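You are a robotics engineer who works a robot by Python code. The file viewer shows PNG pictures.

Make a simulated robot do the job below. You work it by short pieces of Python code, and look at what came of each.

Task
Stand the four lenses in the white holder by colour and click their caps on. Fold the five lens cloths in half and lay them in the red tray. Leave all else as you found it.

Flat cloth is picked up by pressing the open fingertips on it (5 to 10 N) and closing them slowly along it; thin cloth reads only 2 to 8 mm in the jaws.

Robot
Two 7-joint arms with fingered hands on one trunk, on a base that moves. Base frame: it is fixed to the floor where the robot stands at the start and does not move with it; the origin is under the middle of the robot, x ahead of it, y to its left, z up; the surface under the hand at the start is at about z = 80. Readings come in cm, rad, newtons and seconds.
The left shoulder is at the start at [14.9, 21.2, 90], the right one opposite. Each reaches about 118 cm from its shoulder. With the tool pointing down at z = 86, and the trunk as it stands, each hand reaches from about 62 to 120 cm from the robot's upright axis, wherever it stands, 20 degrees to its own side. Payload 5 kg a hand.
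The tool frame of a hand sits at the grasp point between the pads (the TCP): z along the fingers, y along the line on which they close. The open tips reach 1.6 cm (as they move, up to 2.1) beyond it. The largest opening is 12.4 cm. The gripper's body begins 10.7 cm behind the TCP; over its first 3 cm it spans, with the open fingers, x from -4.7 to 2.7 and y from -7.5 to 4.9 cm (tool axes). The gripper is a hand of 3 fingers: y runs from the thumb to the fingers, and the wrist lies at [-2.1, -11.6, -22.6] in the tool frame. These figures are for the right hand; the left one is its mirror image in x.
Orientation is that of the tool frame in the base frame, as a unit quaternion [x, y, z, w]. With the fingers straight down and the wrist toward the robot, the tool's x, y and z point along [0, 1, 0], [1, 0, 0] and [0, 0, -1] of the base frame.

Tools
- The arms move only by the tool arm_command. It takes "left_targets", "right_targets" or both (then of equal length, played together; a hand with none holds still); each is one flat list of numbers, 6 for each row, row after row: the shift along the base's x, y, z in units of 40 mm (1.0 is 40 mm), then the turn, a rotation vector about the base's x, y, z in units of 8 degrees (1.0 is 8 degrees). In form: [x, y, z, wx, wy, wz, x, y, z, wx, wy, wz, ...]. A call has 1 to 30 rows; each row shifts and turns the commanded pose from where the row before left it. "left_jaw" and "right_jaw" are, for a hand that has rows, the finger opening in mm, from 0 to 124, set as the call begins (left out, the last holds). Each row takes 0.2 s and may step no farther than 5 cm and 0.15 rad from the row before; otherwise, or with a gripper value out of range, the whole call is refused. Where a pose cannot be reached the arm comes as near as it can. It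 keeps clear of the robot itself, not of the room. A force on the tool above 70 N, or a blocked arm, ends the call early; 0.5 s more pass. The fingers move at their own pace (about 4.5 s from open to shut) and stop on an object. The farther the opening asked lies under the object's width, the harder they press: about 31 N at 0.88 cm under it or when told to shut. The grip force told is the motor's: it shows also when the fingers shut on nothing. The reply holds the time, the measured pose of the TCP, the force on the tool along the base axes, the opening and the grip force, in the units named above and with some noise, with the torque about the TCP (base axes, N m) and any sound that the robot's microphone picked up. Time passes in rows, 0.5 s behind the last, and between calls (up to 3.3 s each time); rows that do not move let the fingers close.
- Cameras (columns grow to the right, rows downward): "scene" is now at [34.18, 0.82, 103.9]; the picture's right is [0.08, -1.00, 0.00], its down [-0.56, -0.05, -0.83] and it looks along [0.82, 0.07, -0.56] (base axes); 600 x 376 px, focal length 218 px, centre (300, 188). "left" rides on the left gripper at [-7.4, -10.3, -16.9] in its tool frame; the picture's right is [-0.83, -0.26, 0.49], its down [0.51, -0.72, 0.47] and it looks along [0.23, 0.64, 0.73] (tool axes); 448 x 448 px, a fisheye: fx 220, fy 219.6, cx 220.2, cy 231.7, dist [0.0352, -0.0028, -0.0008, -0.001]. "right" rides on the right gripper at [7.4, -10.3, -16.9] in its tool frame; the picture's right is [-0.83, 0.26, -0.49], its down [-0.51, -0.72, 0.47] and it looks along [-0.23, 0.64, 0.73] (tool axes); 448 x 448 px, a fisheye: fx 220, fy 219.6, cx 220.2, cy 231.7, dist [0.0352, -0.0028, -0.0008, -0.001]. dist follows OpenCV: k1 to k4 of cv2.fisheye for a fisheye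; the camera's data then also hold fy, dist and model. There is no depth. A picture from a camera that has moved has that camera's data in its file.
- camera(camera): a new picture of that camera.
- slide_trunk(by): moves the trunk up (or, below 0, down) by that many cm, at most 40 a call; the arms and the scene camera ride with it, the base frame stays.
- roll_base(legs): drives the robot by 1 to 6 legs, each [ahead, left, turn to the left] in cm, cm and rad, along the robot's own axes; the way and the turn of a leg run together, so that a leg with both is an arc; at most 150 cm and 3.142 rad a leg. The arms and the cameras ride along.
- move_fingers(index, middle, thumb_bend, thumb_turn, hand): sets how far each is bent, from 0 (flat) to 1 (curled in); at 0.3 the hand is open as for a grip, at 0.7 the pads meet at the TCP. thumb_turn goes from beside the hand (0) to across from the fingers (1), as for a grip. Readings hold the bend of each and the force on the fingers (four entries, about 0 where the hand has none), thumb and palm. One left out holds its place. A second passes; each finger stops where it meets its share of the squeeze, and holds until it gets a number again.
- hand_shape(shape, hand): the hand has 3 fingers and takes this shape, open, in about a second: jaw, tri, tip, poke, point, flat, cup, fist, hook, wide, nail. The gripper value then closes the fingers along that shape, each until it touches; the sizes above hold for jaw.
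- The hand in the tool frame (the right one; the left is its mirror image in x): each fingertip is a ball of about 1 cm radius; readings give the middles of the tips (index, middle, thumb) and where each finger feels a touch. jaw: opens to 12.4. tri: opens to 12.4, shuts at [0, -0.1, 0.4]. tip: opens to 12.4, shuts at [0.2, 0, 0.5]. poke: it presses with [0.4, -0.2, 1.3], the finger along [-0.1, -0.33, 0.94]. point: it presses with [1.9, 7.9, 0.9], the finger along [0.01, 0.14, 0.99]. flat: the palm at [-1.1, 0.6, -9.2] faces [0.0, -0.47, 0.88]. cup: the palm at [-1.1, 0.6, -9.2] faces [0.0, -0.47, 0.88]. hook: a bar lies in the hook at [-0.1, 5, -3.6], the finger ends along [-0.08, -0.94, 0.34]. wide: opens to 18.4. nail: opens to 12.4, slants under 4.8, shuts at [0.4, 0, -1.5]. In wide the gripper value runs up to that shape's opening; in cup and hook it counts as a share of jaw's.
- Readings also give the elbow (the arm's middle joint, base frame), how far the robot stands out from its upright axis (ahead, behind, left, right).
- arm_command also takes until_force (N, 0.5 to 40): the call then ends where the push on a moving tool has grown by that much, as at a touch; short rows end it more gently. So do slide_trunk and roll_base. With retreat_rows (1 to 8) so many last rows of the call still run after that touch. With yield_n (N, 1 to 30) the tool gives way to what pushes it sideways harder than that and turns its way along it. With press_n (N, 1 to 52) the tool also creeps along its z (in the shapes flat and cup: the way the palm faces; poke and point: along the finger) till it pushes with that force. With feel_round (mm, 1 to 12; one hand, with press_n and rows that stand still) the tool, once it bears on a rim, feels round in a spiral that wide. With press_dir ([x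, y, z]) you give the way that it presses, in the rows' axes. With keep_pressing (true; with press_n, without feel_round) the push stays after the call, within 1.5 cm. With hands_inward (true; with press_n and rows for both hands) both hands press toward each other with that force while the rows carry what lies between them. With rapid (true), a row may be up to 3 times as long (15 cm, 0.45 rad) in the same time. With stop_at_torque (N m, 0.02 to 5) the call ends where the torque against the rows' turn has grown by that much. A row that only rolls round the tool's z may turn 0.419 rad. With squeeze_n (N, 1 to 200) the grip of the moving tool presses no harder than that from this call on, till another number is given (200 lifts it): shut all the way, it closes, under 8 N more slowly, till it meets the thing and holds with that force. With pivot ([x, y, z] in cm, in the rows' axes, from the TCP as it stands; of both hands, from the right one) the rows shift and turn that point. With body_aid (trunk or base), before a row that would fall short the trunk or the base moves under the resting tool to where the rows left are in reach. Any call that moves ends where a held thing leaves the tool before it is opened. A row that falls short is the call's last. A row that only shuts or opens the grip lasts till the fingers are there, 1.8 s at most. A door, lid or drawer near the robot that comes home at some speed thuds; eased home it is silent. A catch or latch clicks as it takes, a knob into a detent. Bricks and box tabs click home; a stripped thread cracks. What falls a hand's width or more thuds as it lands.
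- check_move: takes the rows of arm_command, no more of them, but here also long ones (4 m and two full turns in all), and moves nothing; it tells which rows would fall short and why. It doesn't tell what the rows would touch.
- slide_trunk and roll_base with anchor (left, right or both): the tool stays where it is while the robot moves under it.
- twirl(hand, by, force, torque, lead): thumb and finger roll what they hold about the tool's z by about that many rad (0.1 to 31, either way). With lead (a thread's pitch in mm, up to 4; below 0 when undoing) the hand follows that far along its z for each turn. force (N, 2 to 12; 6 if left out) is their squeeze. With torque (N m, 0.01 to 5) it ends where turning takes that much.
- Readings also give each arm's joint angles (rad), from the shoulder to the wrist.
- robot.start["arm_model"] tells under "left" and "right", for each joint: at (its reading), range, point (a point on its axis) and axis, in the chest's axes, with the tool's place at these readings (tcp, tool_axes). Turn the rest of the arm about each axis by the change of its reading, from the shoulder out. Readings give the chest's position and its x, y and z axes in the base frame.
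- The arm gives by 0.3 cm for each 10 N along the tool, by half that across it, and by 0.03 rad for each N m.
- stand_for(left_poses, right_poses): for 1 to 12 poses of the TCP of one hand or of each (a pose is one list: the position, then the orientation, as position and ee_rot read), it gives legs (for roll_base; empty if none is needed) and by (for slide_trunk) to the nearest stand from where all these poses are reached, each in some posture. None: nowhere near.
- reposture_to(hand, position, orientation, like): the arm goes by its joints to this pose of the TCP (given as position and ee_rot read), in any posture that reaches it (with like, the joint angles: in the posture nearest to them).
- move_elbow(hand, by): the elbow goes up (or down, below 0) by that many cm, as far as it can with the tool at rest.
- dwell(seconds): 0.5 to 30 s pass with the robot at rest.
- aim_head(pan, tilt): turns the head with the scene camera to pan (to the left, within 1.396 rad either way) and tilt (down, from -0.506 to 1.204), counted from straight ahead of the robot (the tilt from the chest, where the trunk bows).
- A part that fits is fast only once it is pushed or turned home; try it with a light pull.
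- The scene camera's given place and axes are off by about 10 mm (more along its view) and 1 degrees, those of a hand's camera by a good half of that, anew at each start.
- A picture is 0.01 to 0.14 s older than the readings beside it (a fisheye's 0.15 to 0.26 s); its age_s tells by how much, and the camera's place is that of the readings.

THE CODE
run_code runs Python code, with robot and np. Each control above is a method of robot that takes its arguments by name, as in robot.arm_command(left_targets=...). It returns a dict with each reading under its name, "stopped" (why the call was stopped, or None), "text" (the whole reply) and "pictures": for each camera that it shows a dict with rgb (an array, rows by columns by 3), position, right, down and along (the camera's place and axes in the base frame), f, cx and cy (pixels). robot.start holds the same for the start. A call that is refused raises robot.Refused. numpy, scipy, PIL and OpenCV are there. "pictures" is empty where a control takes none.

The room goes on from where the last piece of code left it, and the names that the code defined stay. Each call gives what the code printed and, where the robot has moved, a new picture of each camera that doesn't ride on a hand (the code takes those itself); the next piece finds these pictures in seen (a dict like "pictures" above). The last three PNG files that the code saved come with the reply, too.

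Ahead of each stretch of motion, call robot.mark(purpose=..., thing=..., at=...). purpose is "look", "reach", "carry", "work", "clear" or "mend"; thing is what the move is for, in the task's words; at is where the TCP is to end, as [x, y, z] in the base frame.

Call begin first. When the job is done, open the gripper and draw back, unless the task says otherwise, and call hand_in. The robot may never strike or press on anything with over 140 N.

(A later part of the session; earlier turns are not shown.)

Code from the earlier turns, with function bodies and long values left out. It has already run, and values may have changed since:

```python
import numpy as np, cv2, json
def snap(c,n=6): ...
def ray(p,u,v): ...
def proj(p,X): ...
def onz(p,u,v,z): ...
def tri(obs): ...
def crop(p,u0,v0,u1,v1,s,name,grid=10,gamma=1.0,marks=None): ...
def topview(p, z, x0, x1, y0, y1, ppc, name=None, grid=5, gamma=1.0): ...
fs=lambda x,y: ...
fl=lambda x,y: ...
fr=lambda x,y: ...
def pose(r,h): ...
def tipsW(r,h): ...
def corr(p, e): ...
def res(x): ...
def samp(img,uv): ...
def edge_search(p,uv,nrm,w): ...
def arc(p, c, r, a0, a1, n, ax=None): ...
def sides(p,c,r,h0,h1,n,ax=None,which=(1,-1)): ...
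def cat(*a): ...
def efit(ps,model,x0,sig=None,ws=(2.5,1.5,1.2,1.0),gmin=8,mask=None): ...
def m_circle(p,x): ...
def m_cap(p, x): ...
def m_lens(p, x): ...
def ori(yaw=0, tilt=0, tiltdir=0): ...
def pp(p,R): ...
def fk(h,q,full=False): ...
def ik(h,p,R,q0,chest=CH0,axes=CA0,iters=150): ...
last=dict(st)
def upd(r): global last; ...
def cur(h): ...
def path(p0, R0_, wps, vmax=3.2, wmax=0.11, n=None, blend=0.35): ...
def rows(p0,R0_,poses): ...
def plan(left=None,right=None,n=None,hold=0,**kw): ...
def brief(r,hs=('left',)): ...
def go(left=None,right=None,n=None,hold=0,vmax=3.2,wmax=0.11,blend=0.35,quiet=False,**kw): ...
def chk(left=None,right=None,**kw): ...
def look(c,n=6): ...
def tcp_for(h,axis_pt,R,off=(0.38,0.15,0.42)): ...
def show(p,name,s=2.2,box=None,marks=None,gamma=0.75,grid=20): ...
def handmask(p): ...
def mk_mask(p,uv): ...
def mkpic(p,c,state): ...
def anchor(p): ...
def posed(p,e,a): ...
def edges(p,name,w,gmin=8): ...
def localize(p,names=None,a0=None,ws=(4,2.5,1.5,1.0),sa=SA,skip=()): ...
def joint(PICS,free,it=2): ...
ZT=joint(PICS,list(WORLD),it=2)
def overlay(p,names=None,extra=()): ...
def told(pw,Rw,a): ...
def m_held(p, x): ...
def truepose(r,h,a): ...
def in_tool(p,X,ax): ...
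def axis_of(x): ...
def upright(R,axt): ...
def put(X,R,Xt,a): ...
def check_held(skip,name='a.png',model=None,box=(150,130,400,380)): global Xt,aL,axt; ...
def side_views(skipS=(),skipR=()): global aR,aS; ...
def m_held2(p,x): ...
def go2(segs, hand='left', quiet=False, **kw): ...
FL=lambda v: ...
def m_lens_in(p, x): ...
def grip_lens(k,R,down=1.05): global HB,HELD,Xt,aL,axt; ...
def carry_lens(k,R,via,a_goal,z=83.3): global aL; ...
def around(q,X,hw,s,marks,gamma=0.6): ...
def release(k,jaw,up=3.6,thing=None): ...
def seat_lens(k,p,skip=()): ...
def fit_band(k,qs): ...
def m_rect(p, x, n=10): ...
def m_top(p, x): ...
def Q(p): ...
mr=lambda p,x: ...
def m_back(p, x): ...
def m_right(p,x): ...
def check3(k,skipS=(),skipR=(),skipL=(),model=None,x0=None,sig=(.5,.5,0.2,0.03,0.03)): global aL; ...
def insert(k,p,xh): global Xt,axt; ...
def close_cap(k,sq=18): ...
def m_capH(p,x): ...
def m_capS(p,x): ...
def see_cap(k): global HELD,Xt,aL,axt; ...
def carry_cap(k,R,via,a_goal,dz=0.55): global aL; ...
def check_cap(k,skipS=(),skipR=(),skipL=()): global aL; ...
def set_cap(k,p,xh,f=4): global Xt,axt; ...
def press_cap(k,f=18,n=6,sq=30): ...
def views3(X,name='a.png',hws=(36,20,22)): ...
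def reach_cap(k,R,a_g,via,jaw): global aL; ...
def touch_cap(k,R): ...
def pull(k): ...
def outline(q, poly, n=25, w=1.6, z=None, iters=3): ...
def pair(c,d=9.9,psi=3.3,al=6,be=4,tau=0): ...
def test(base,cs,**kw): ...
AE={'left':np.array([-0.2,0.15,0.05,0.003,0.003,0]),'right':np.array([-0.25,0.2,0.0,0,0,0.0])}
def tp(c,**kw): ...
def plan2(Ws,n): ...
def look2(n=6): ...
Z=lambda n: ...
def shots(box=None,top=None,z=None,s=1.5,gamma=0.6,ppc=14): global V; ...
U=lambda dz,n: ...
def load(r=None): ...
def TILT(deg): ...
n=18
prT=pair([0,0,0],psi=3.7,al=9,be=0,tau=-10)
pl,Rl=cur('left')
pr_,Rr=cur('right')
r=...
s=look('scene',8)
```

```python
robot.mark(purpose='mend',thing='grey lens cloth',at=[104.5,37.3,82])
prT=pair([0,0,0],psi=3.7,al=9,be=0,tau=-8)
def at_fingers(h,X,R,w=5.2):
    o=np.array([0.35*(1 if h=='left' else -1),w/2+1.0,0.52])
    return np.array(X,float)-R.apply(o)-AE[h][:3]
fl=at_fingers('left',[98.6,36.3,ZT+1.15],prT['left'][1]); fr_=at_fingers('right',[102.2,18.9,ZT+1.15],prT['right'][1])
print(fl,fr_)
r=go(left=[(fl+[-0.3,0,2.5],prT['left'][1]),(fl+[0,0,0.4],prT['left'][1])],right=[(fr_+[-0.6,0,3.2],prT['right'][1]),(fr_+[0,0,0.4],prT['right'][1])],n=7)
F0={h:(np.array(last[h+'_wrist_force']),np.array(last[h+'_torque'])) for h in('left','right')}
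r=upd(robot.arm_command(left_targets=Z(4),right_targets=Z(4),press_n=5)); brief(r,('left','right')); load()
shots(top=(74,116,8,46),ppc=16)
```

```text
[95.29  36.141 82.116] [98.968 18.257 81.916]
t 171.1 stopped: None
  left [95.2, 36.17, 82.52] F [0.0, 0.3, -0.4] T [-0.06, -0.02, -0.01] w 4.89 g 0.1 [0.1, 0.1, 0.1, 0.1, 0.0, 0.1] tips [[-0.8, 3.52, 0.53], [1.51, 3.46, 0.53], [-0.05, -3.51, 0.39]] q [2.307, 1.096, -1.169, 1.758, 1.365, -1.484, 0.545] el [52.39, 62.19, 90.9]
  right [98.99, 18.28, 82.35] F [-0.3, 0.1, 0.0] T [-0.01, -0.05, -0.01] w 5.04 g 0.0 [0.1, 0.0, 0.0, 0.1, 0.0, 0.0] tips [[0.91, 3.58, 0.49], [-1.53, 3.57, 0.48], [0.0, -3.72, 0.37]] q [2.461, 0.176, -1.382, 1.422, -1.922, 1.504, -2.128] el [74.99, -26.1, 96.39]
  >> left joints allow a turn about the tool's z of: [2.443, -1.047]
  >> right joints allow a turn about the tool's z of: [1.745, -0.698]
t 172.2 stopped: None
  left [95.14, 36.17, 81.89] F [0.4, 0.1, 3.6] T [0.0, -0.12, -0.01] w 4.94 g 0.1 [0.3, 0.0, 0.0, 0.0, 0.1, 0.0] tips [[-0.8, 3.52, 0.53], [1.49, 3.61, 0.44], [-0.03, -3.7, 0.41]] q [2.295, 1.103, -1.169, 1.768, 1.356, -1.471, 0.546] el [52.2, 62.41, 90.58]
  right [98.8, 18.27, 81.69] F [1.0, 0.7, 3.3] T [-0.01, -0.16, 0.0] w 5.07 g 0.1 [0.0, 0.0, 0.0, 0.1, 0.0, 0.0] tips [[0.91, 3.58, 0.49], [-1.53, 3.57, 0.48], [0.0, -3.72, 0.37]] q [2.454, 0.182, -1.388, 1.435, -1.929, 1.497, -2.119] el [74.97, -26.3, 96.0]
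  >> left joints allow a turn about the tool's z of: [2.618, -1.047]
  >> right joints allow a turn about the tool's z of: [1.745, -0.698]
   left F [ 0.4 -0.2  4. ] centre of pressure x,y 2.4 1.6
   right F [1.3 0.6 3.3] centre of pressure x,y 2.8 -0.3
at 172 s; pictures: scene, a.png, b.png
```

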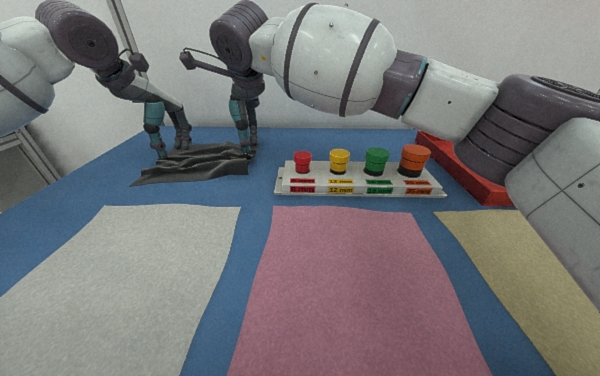

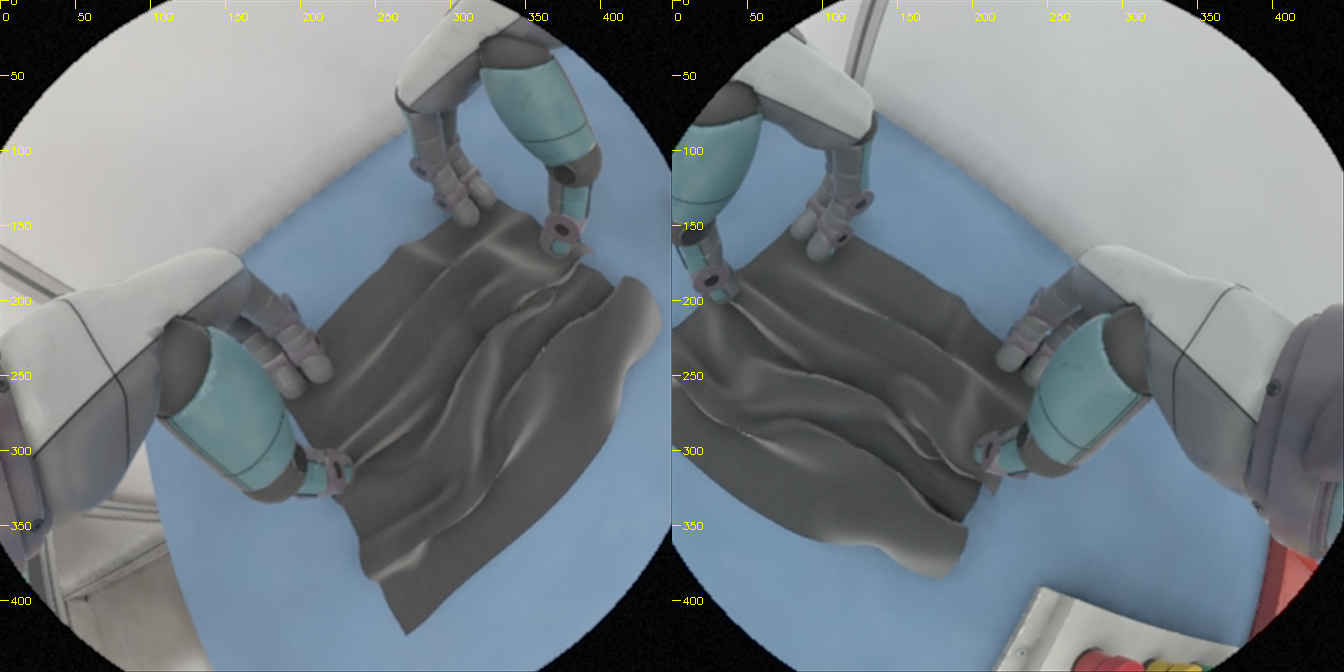

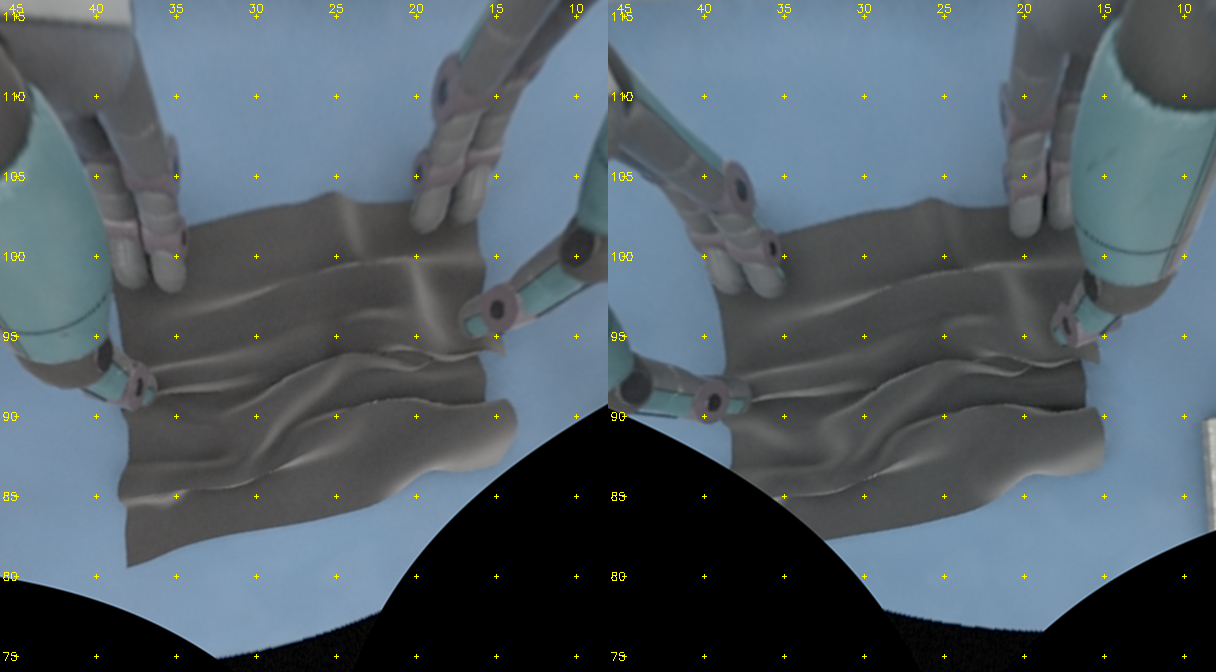

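```python
def lin(d,n): return [d[0]/4/n,d[1]/4/n,d[2]/4/n,0,0,0]*n
r=upd(robot.arm_command(left_targets=lin([5,0.4,0],10),right_targets=lin([4.7,-0.6,0],10),press_n=5.5)); brief(r,('left','right')); load()
shots(top=(74,116,8,46),ppc=16)
```

```text
t 174.8 stopped: None
  left [99.85, 36.43, 81.88] F [-5.7, -0.3, 7.3] T [-0.03, -0.27, 0.01] w 5.25 g 0.0 [2.4, 0.1, 0.1, 0.0, 0.1, 0.0] tips [[-0.87, 3.58, 0.56], [1.5, 3.63, 0.5], [-0.03, -3.7, 0.41]] q [2.292, 1.019, -1.164, 1.627, 1.33, -1.459, 0.48] el [55.5, 60.2, 90.31]
  right [103.13, 17.69, 81.6] F [-5.1, 0.8, 8.2] T [0.01, -0.22, 0.03] w 5.2 g 0.1 [2.2, 0.0, 0.1, 0.1, 0.0, 0.1] tips [[0.86, 3.66, 0.41], [-1.54, 3.54, 0.44], [0.0, -3.72, 0.37]] q [2.45, 0.152, -1.391, 1.302, -1.93, 1.452, -2.218] el [75.11, -24.99, 95.82]
  >> left joints allow a turn about the tool's z of: [1.92, -2.443]
  >> right joints allow a turn about the tool's z of: [1.571, -0.524]
   left F [-5.7 -0.6  7.7] centre of pressure x,y 4.3 0.5
   right F [-4.8  0.7  8.2] centre of pressure x,y 2.9 0.1
at 175 s; pictures: scene, a.png, b.png
```

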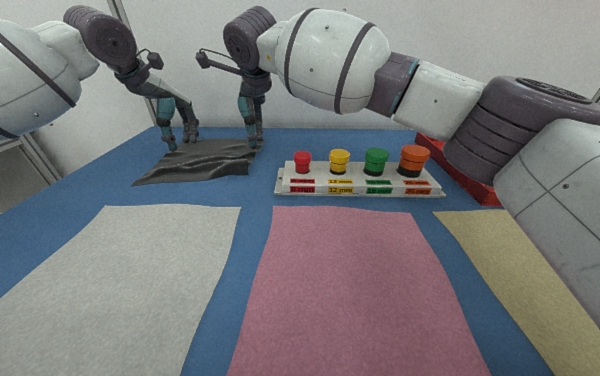

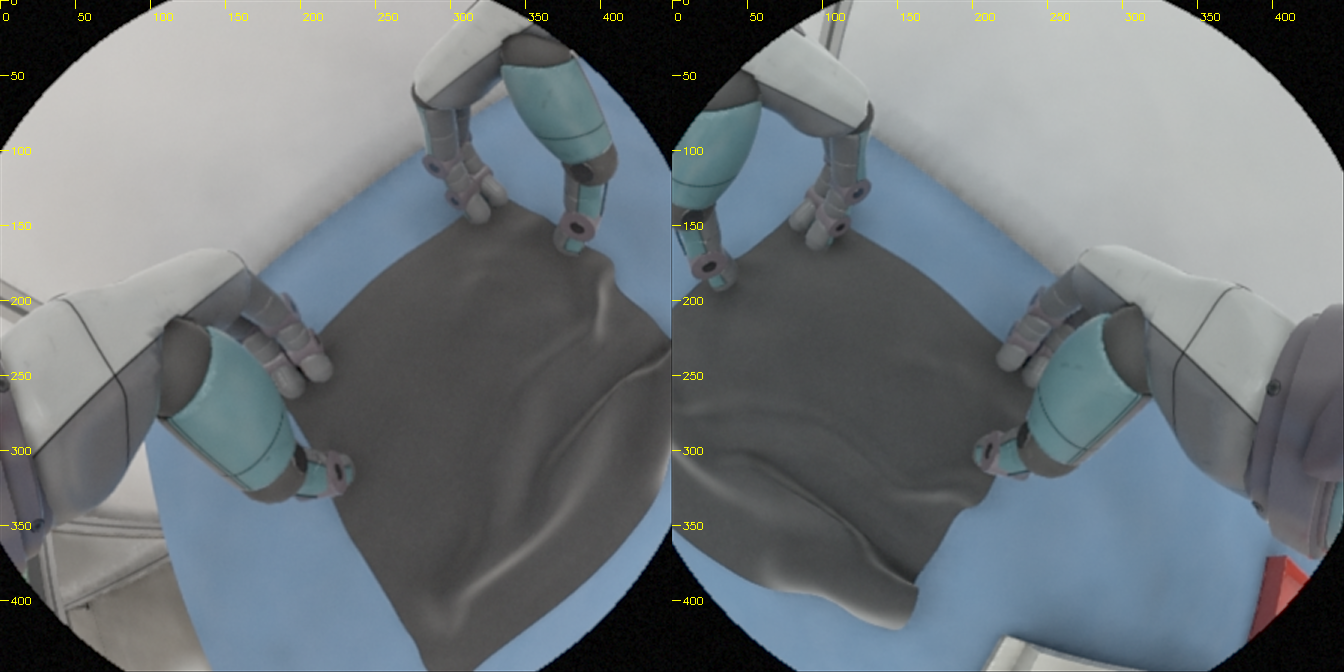

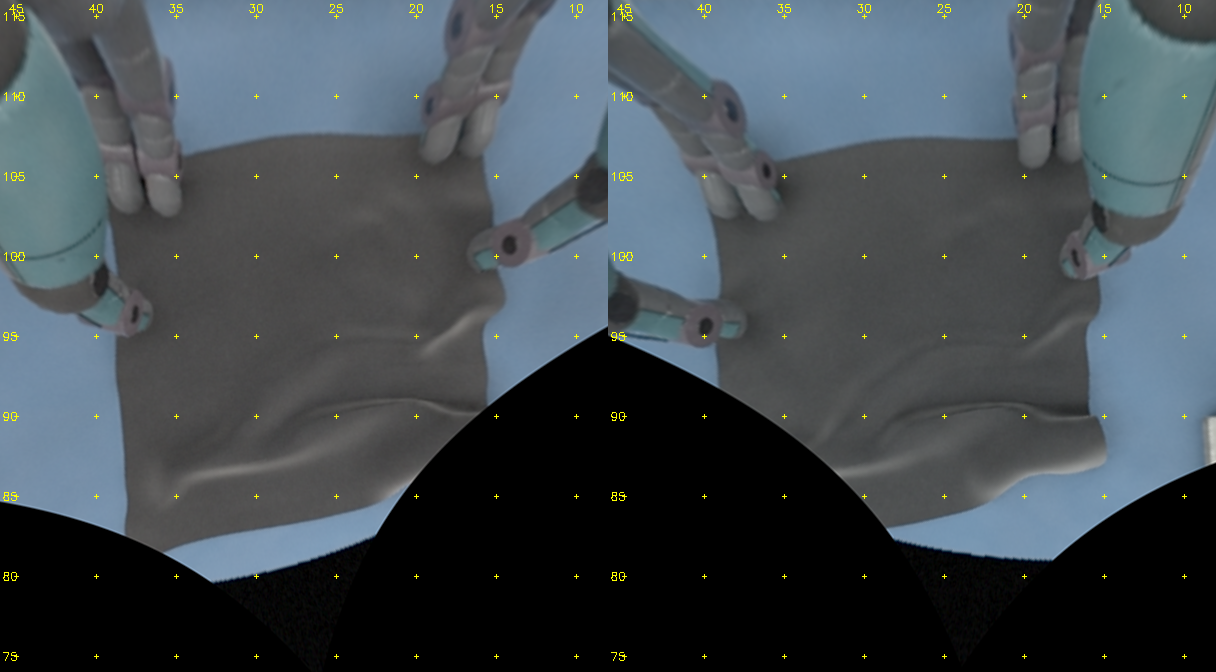

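```python
r=upd(robot.arm_command(left_targets=lin([4.6,0.4,0],11),right_targets=lin([5.2,-0.2,0],11),press_n=5.5)); brief(r,('left','right')); load()
shots(top=(78,118,8,46),ppc=16)
s=look('scene',8); _=crop(s,110,110,280,200,7,'c.png',grid=0,gamma=0.6)
```

```text
t 177.6 stopped: None
  left [104.42, 36.82, 81.89] F [-4.3, -0.8, 6.8] T [-0.04, -0.24, -0.01] w 5.25 g 0.0 [0.1, 0.1, 0.0, 0.0, 0.0, 0.0] tips [[-0.82, 3.52, 0.5], [1.66, 3.73, 0.36], [-0.03, -3.7, 0.41]] q [2.297, 0.935, -1.159, 1.477, 1.307, -1.45, 0.407] el [58.6, 57.71, 90.19]
  right [108.33, 17.58, 81.58] F [-6.2, 2.6, 7.3] T [0.04, -0.23, 0.07] w 5.25 g 0.0 [0.8, 0.1, 0.0, 0.0, 0.0, 0.0] tips [[0.82, 3.62, 0.51], [-1.56, 3.51, 0.48], [0.0, -3.72, 0.37]] q [2.452, 0.089, -1.391, 1.103, -1.92, 1.401, -2.346] el [75.31, -21.89, 95.91]
  >> left joints allow a turn about the tool's z of: [1.745, -2.269]
  >> right joints allow a turn about the tool's z of: [1.222, -0.524]
   left F [-4.3 -1.1  7.2] centre of pressure x,y 3.9 0.5
   right F [-5.9  2.5  7.3] centre of pressure x,y 3.6 0.2
at 178 s; pictures: scene, a.png, b.png, c.png
```

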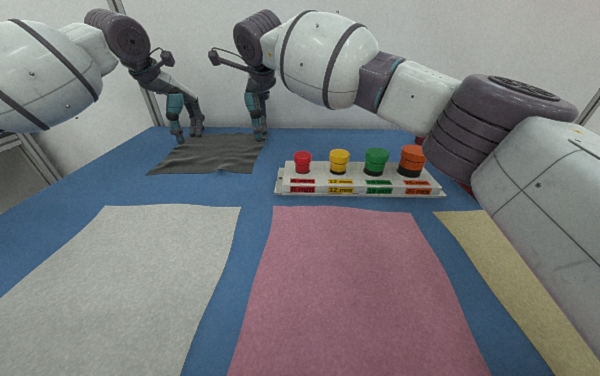

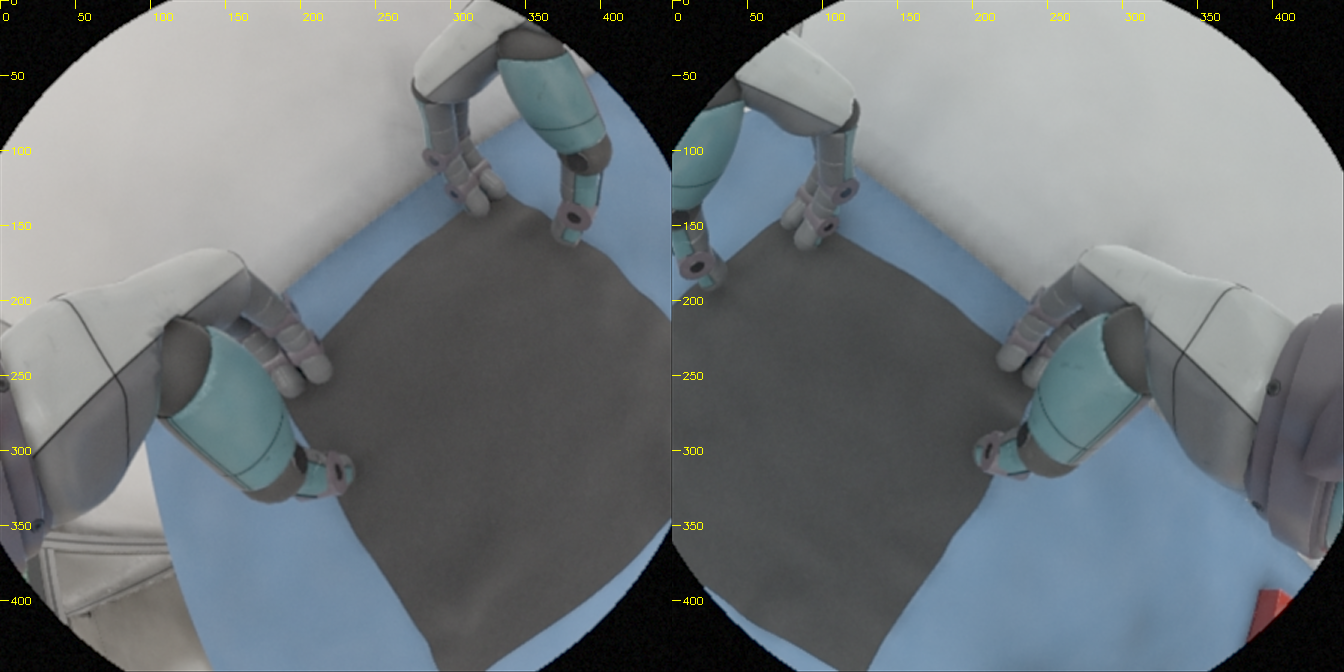

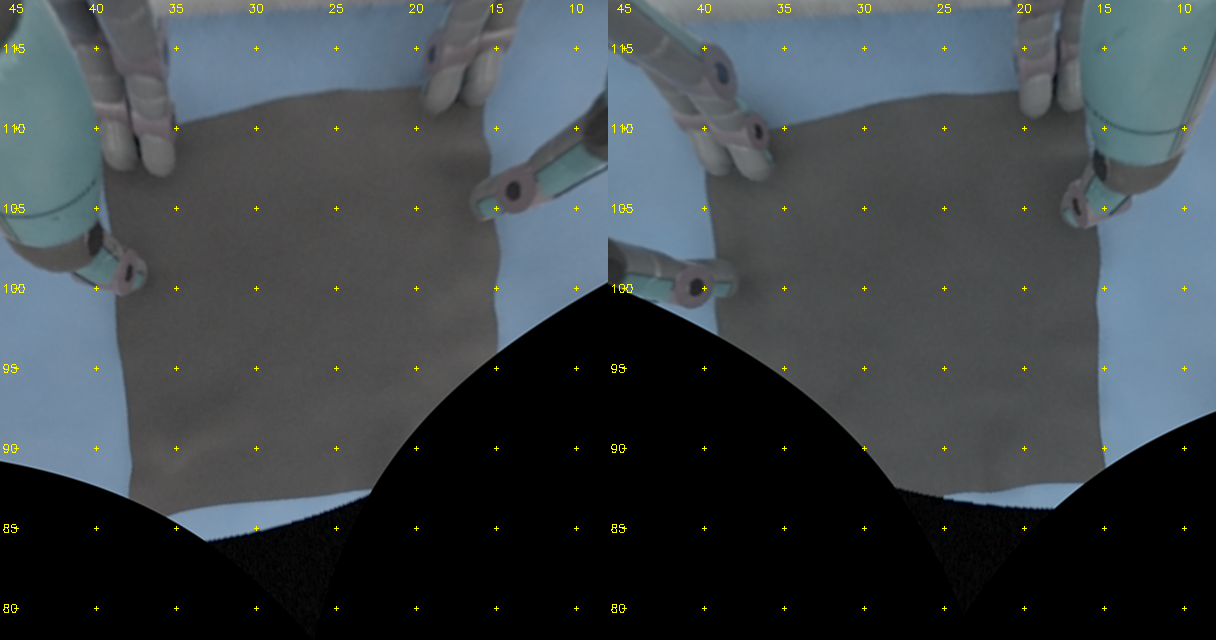

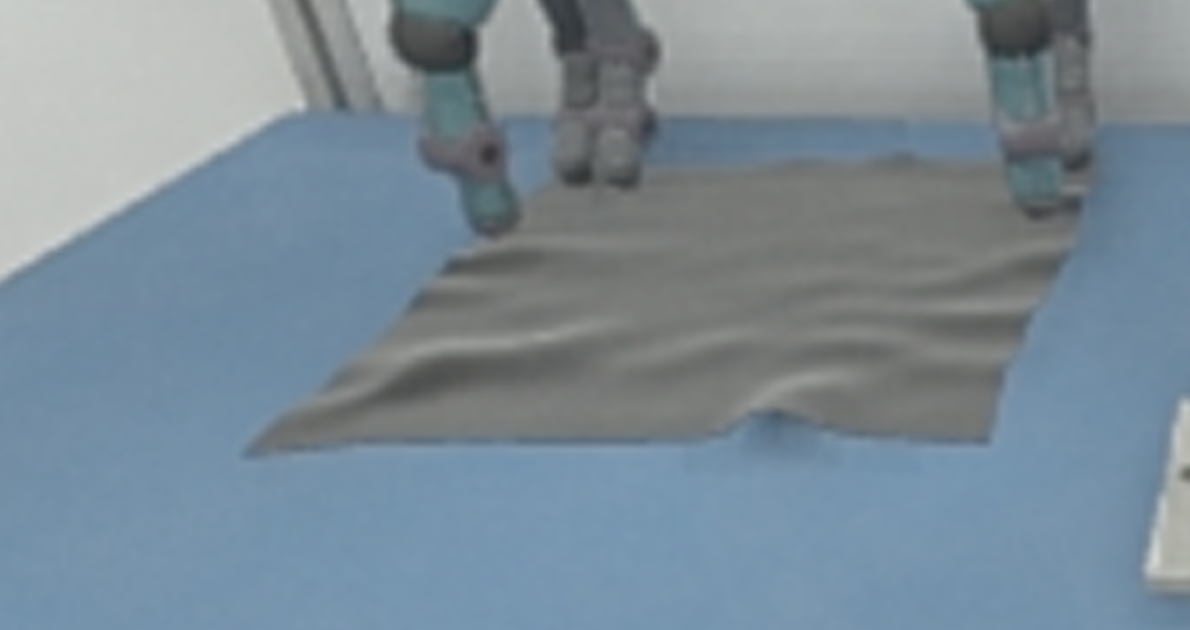

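```python
PSI=7.0; WJ=40
def plough_pose(h,mid,psi,al=10,tau=-3.5,lead=3.6):
    R=pair([0,0,0],psi=psi,al=al,be=0,tau=tau)[h][1]; e=np.array([np.cos(np.radians(psi)),np.sin(np.radians(psi)),0])
    return at_fingers(h,np.array([mid[0],mid[1],mid[2] if len(mid)>2 else ZT+1.1])+lead*e,R,WJ/10),R
robot.mark(purpose='reach',thing='grey lens cloth',at=[98.5,36,81.6])
PL_=plough_pose('left',(97.9,35.7),PSI); PR_=plough_pose('right',(100.1,17.85),PSI)
pl,Rl=cur('left'); pr_,Rr=cur('right')
r=go(left=[(pl+[-0.5,0,2.2],Rl),(PL_[0]+[0.5,0,2.2],PL_[1])],right=[(pr_+[-0.5,0,2.2],Rr),(PR_[0]+[0.5,0,2.2],PR_[1])],n=6,quiet=True)
shots(top=(78,118,8,46),ppc=16)
print(PL_[0],PR_[0]); brief(last,('left','right'))
```

```text
[98.696 35.801 81.752] [100.989  17.551  81.552]
t 179.3 stopped: None
  left [99.41, 35.99, 83.33] F [-0.2, 0.4, -0.3] T [-0.07, -0.05, -0.01] w 5.23 g 0.1 [0.0, 0.1, 0.1, 0.0, 0.0, 0.0] tips [[-0.82, 3.52, 0.5], [1.55, 3.58, 0.43], [-0.03, -3.7, 0.41]] q [2.29, 1.04, -1.14, 1.691, 1.279, -1.454, 0.562] el [54.61, 60.79, 90.39]
  right [101.74, 17.42, 83.26] F [-0.1, -0.1, -0.3] T [0.04, -0.05, 0.01] w 5.33 g 0.0 [0.0, 0.1, 0.0, 0.0, 0.1, 0.1] tips [[0.8, 3.57, 0.6], [-1.49, 3.54, 0.45], [0.0, -3.72, 0.37]] q [2.468, 0.194, -1.389, 1.4, -1.951, 1.429, -2.22] el [74.79, -26.99, 96.71]
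  >> left joints allow a turn about the tool's z of: [2.094, -2.618]
  >> right joints allow a turn about the tool's z of: [1.745, -0.524]
at 179 s; pictures: scene, a.png, b.png
```

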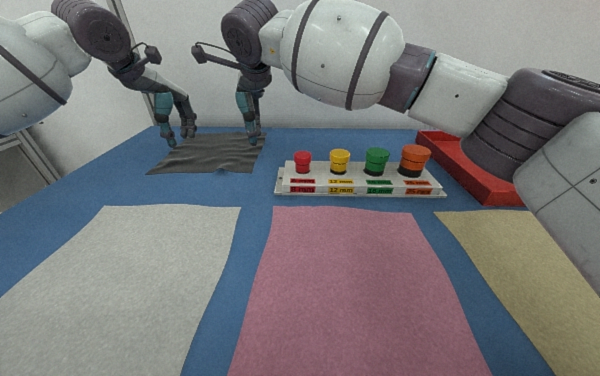

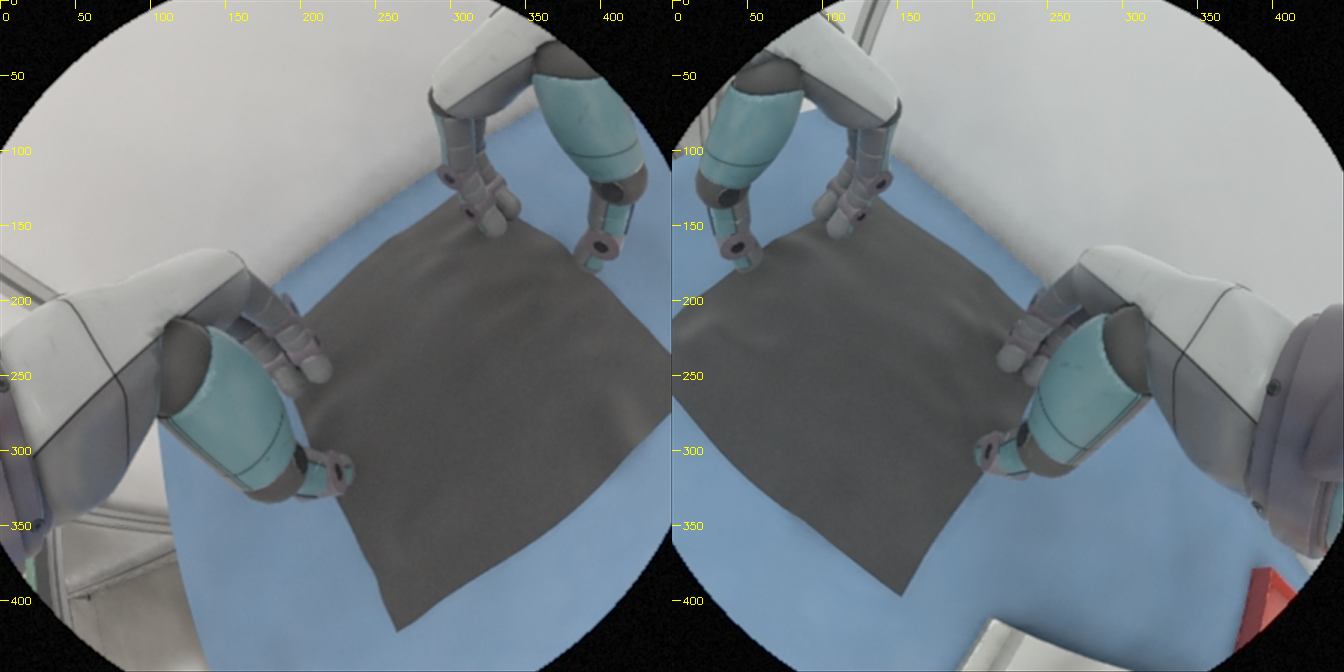

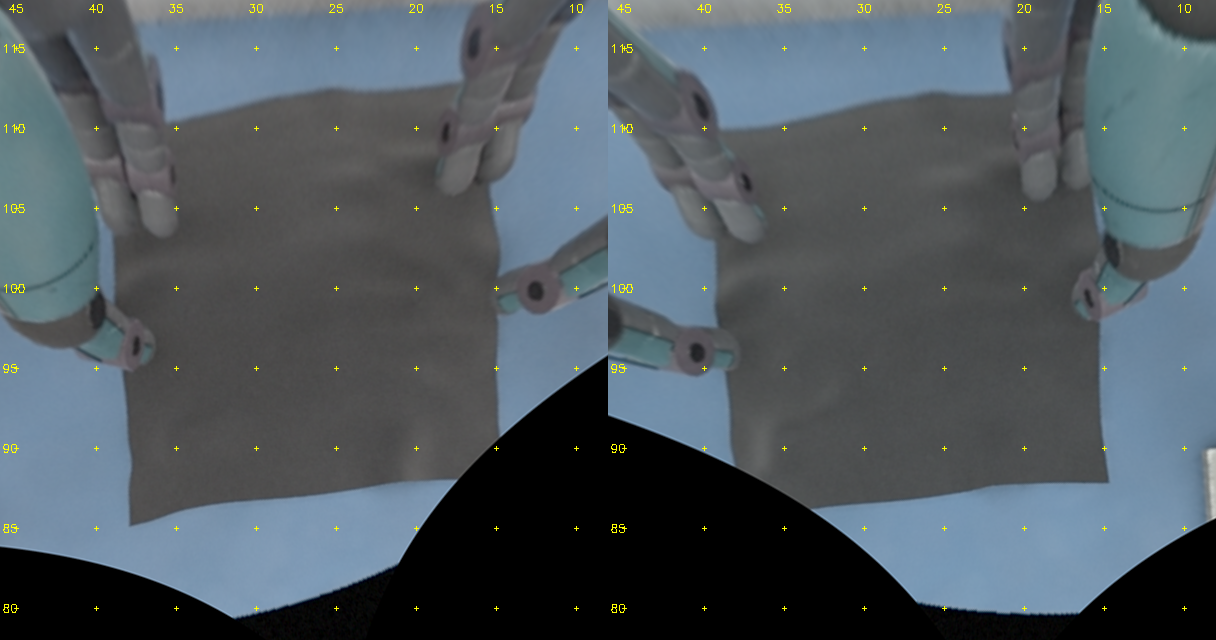

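```python
PL_=plough_pose('left',(98.1,35.7),PSI); PR_=plough_pose('right',(100.2,17.95),PSI)
r=go(left=[(PL_[0]+[0,0,0.2],PL_[1])],right=[(PR_[0]+[0,0,0.2],PR_[1])],n=3,quiet=True,left_jaw=WJ,right_jaw=WJ)
def zero():
    global F0
    F0={h:(np.array(last[h+'_wrist_force']),np.array(last[h+'_torque'])) for h in('left','right')}
zero()
robot.mark(purpose='work',thing='grey lens cloth',at=FL(PL_[0]+[-3.2,-0.4,0]))
e=-np.array([np.cos(np.radians(PSI)),np.sin(np.radians(PSI)),0])
r=upd(robot.arm_command(left_targets=Z(4)+lin(3.4*e,8),right_targets=Z(4)+lin(3.4*e,8),press_n=6.5)); brief(r,('left','right')); load()
shots(top=(78,118,8,46),ppc=16)
s=look('scene',8); _=crop(s,110,110,280,200,7,'c.png',grid=0,gamma=0.6)
```

```text
t 183.4 stopped: None
  left [95.6, 35.4, 81.64] F [2.6, 1.0, 5.7] T [-0.13, -0.21, 0.02] w 3.95 g 0.0 [3.6, 0.0, 0.1, 0.1, 0.0, 0.0] tips [[-0.74, 3.15, 0.52], [1.51, 2.63, 0.45], [0.05, -3.1, 0.25]] q [2.239, 1.112, -1.121, 1.829, 1.262, -1.433, 0.623] el [51.61, 62.58, 89.51]
  right [97.87, 17.15, 81.41] F [2.6, 0.0, 5.7] T [0.13, -0.32, -0.07] w 3.85 g 0.1 [0.0, 0.0, 0.1, 0.0, 0.1, 0.1] tips [[0.76, 3.11, 0.52], [-1.54, 2.9, 0.54], [0.0, -2.97, 0.38]] q [2.447, 0.243, -1.401, 1.55, -1.984, 1.438, -2.122] el [74.6, -29.2, 95.71]
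  >> left joints allow a turn about the tool's z of: [3.142, -2.618]
  >> right joints allow a turn about the tool's z of: [2.094, -0.698]
   left F [2.7 0.8 6. ] centre of pressure x,y 2.0 -1.5
   right F [2.8 0.2 5.7] centre of pressure x,y 4.2 1.5
at 183 s; pictures: scene, a.png, b.png, c.png
```

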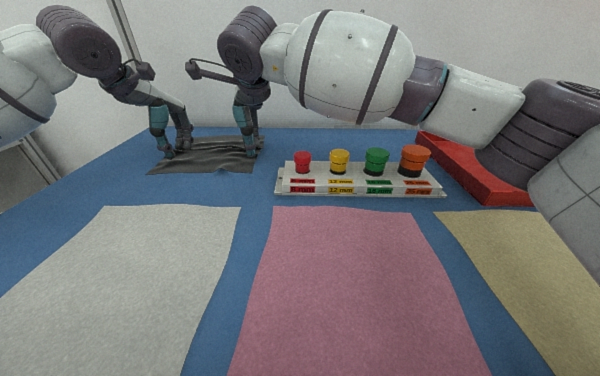

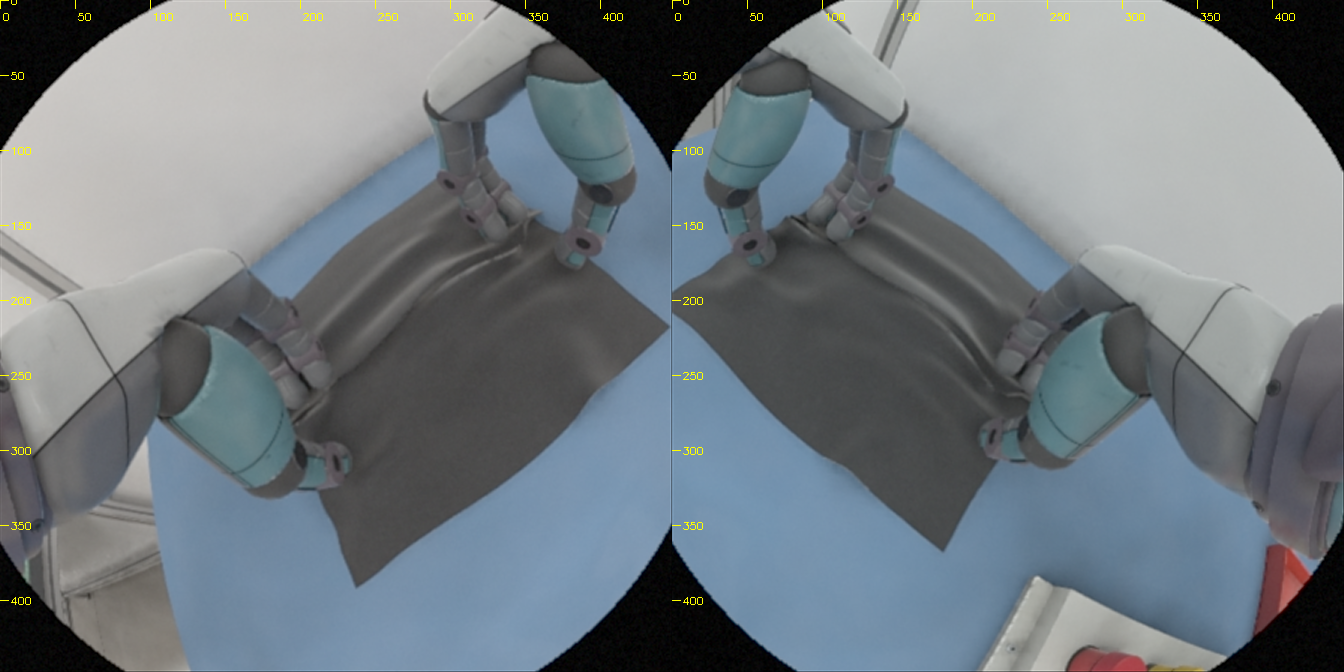

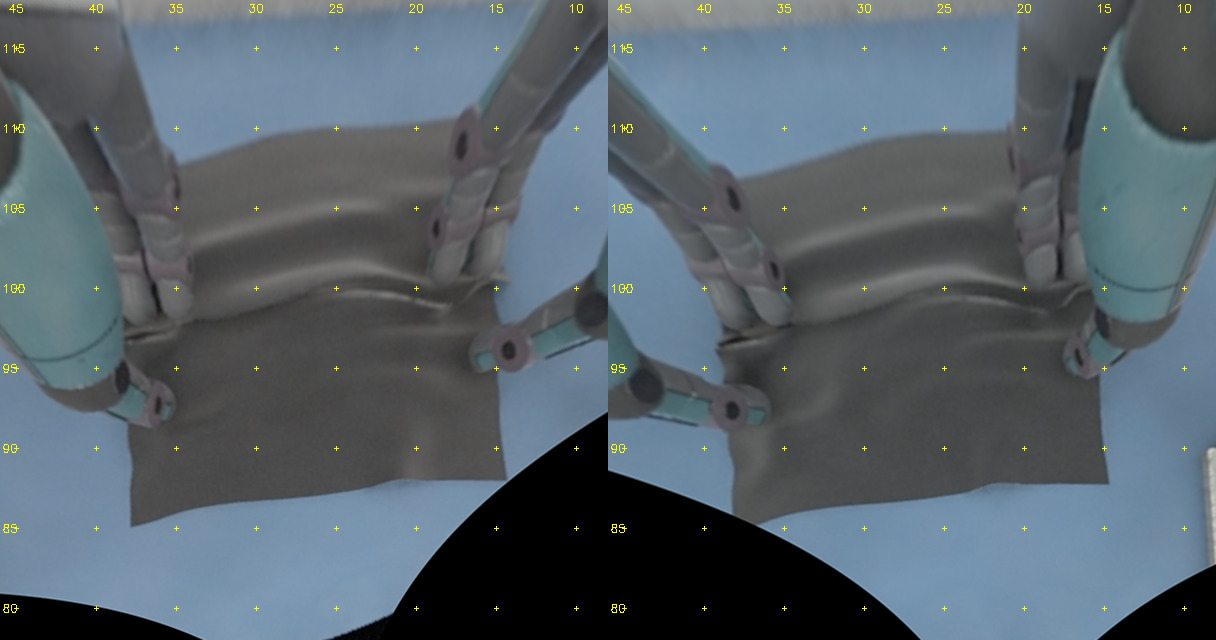

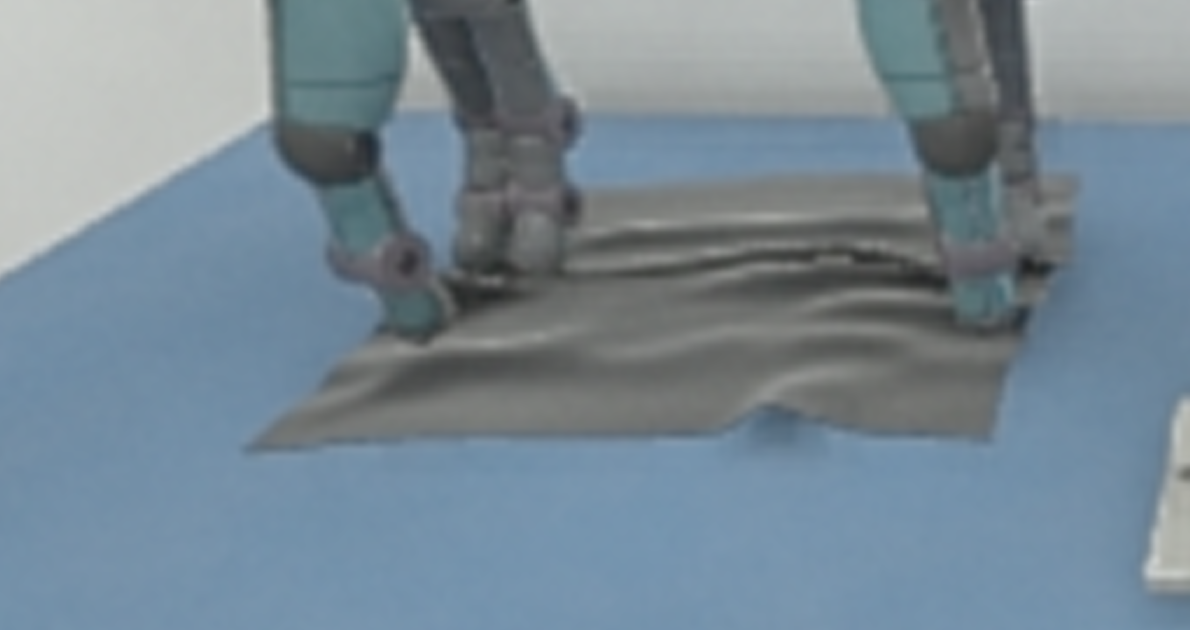

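```python
r=upd(robot.arm_command(left_targets=Z(3),right_targets=Z(3),press_n=6.5,left_jaw=0,right_jaw=0,squeeze_n=16)); brief(r,('left','right')); load()
shots(top=(78,118,8,46),ppc=16)
s=look('scene',8); _=crop(s,110,110,280,200,7,'c.png',grid=0,gamma=0.6)
```

```text
t 187.0 stopped: None
  left [95.51, 35.35, 81.51] F [1.3, 1.0, 6.1] T [-0.1, -0.09, 0.01] w 0.0 g 15.5 [0.1, 0.0, 0.1, 0.0, 0.0, 0.0] tips [[-0.9, 0.28, 0.47], [1.62, -0.03, 0.26], [0.11, -0.66, 0.39]] q [2.238, 1.112, -1.119, 1.831, 1.264, -1.433, 0.627] el [51.58, 62.7, 89.4]
  right [97.78, 17.18, 81.21] F [2.8, 2.0, 6.2] T [-0.03, -0.16, -0.01] w 0.62 g 15.5 [0.1, 0.0, 0.1, 0.0, 0.1, 0.0] tips [[0.83, 1.99, 0.3], [-1.53, 1.32, 0.36], [0.18, 0.6, 0.0]] q [2.445, 0.243, -1.401, 1.55, -1.983, 1.438, -2.126] el [74.59, -29.21, 95.49]
  >> left joints allow a turn about the tool's z of: [3.142, -2.618]
  >> right joints allow a turn about the tool's z of: [2.094, -0.698]
   left F [1.4 0.8 6.4] centre of pressure x,y 0.3 -1.0
   right F [3.  2.2 6.2] centre of pressure x,y 1.3 -1.6
at 187 s; pictures: scene, a.png, b.png, c.png
```

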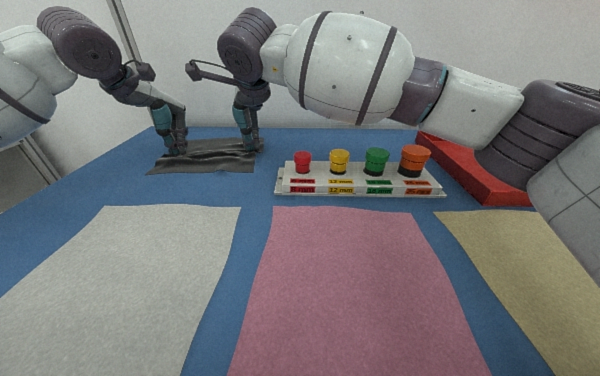

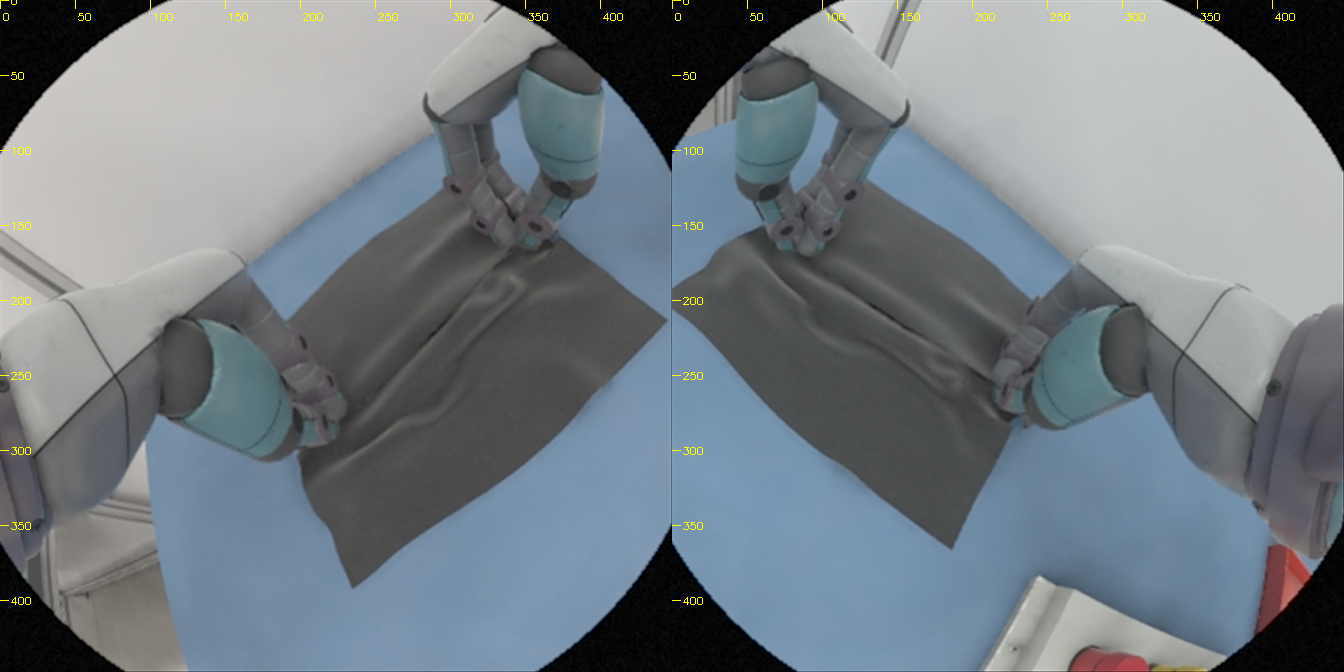

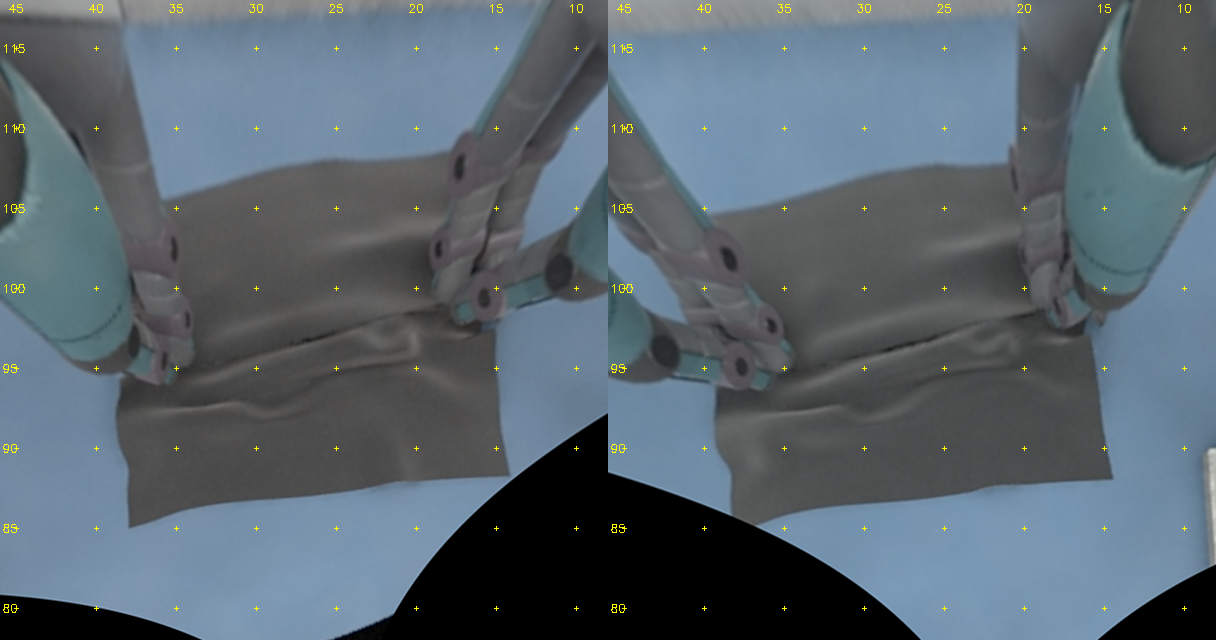

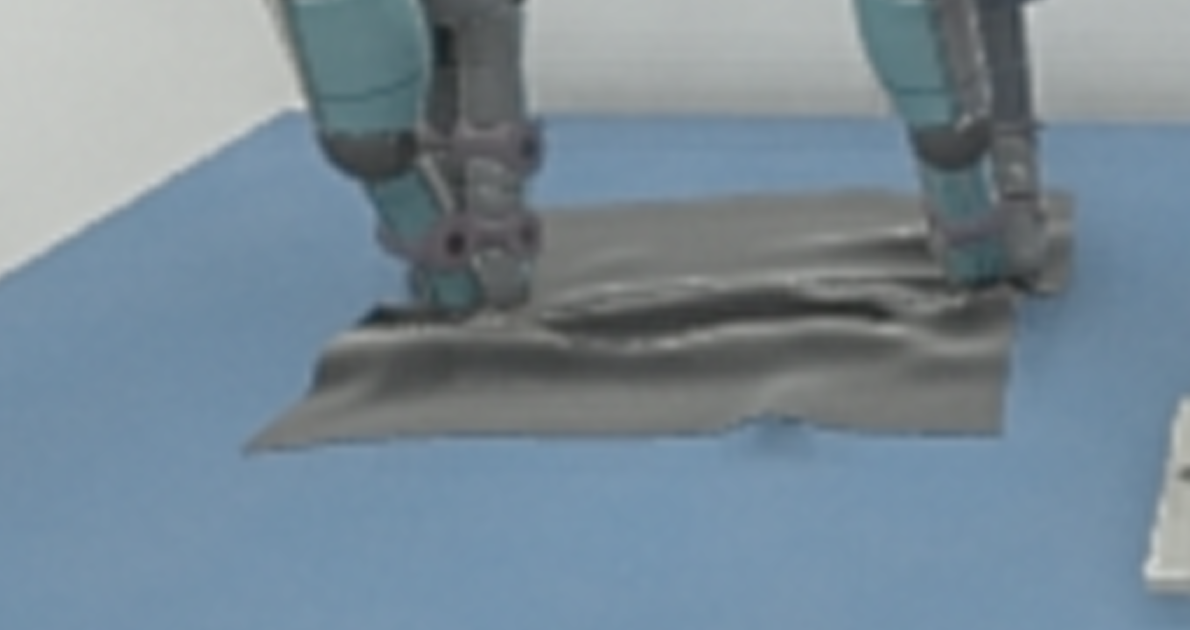

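```python
r=upd(robot.arm_command(left_targets=U(2.8,4)+Z(1),right_targets=U(2.8,4)+Z(1))); brief(r,('left','right'))
shots(top=(78,118,8,46),ppc=16)
s=look('scene',8); _=crop(s,110,110,280,200,7,'c.png',grid=0,gamma=0.6)
```

```text
t 188.1 stopped: stopped in row 5 (right hand): the held thing left the tool; the commanded pose is now the measured one
  left [95.47, 35.38, 83.87] F [0.0, 0.2, -0.4] T [-0.05, -0.04, -0.02] w 0.0 g 16.7 [0.0, 0.0, 0.1, 0.0, 0.0, 0.0] tips [[-0.89, 0.55, 0.6], [1.56, 0.16, 0.44], [0.11, -0.66, 0.39]] q [2.264, 1.098, -1.098, 1.813, 1.281, -1.478, 0.614] el [52.21, 62.29, 90.12]
  right [97.68, 17.2, 83.59] F [-0.3, -0.2, -0.3] T [0.06, -0.05, 0.01] w 0.36 g 0.0 [0.0, 0.0, 0.0, 0.1, 0.1, 0.1] tips [[0.83, 2.15, 0.46], [-1.62, 1.1, 0.36], [0.09, 0.28, 0.13]] q [2.473, 0.234, -1.384, 1.532, -1.951, 1.463, -2.143] el [74.52, -28.79, 96.9]
  >> left joints allow a turn about the tool's z of: [2.793, -2.094]
  >> right joints allow a turn about the tool's z of: [2.094, -0.698]
  >> stopped in row 5 (right hand): the held thing left the tool; the commanded pose is now the measured one
at 190 s; pictures: scene, a.png, b.png, c.png
```

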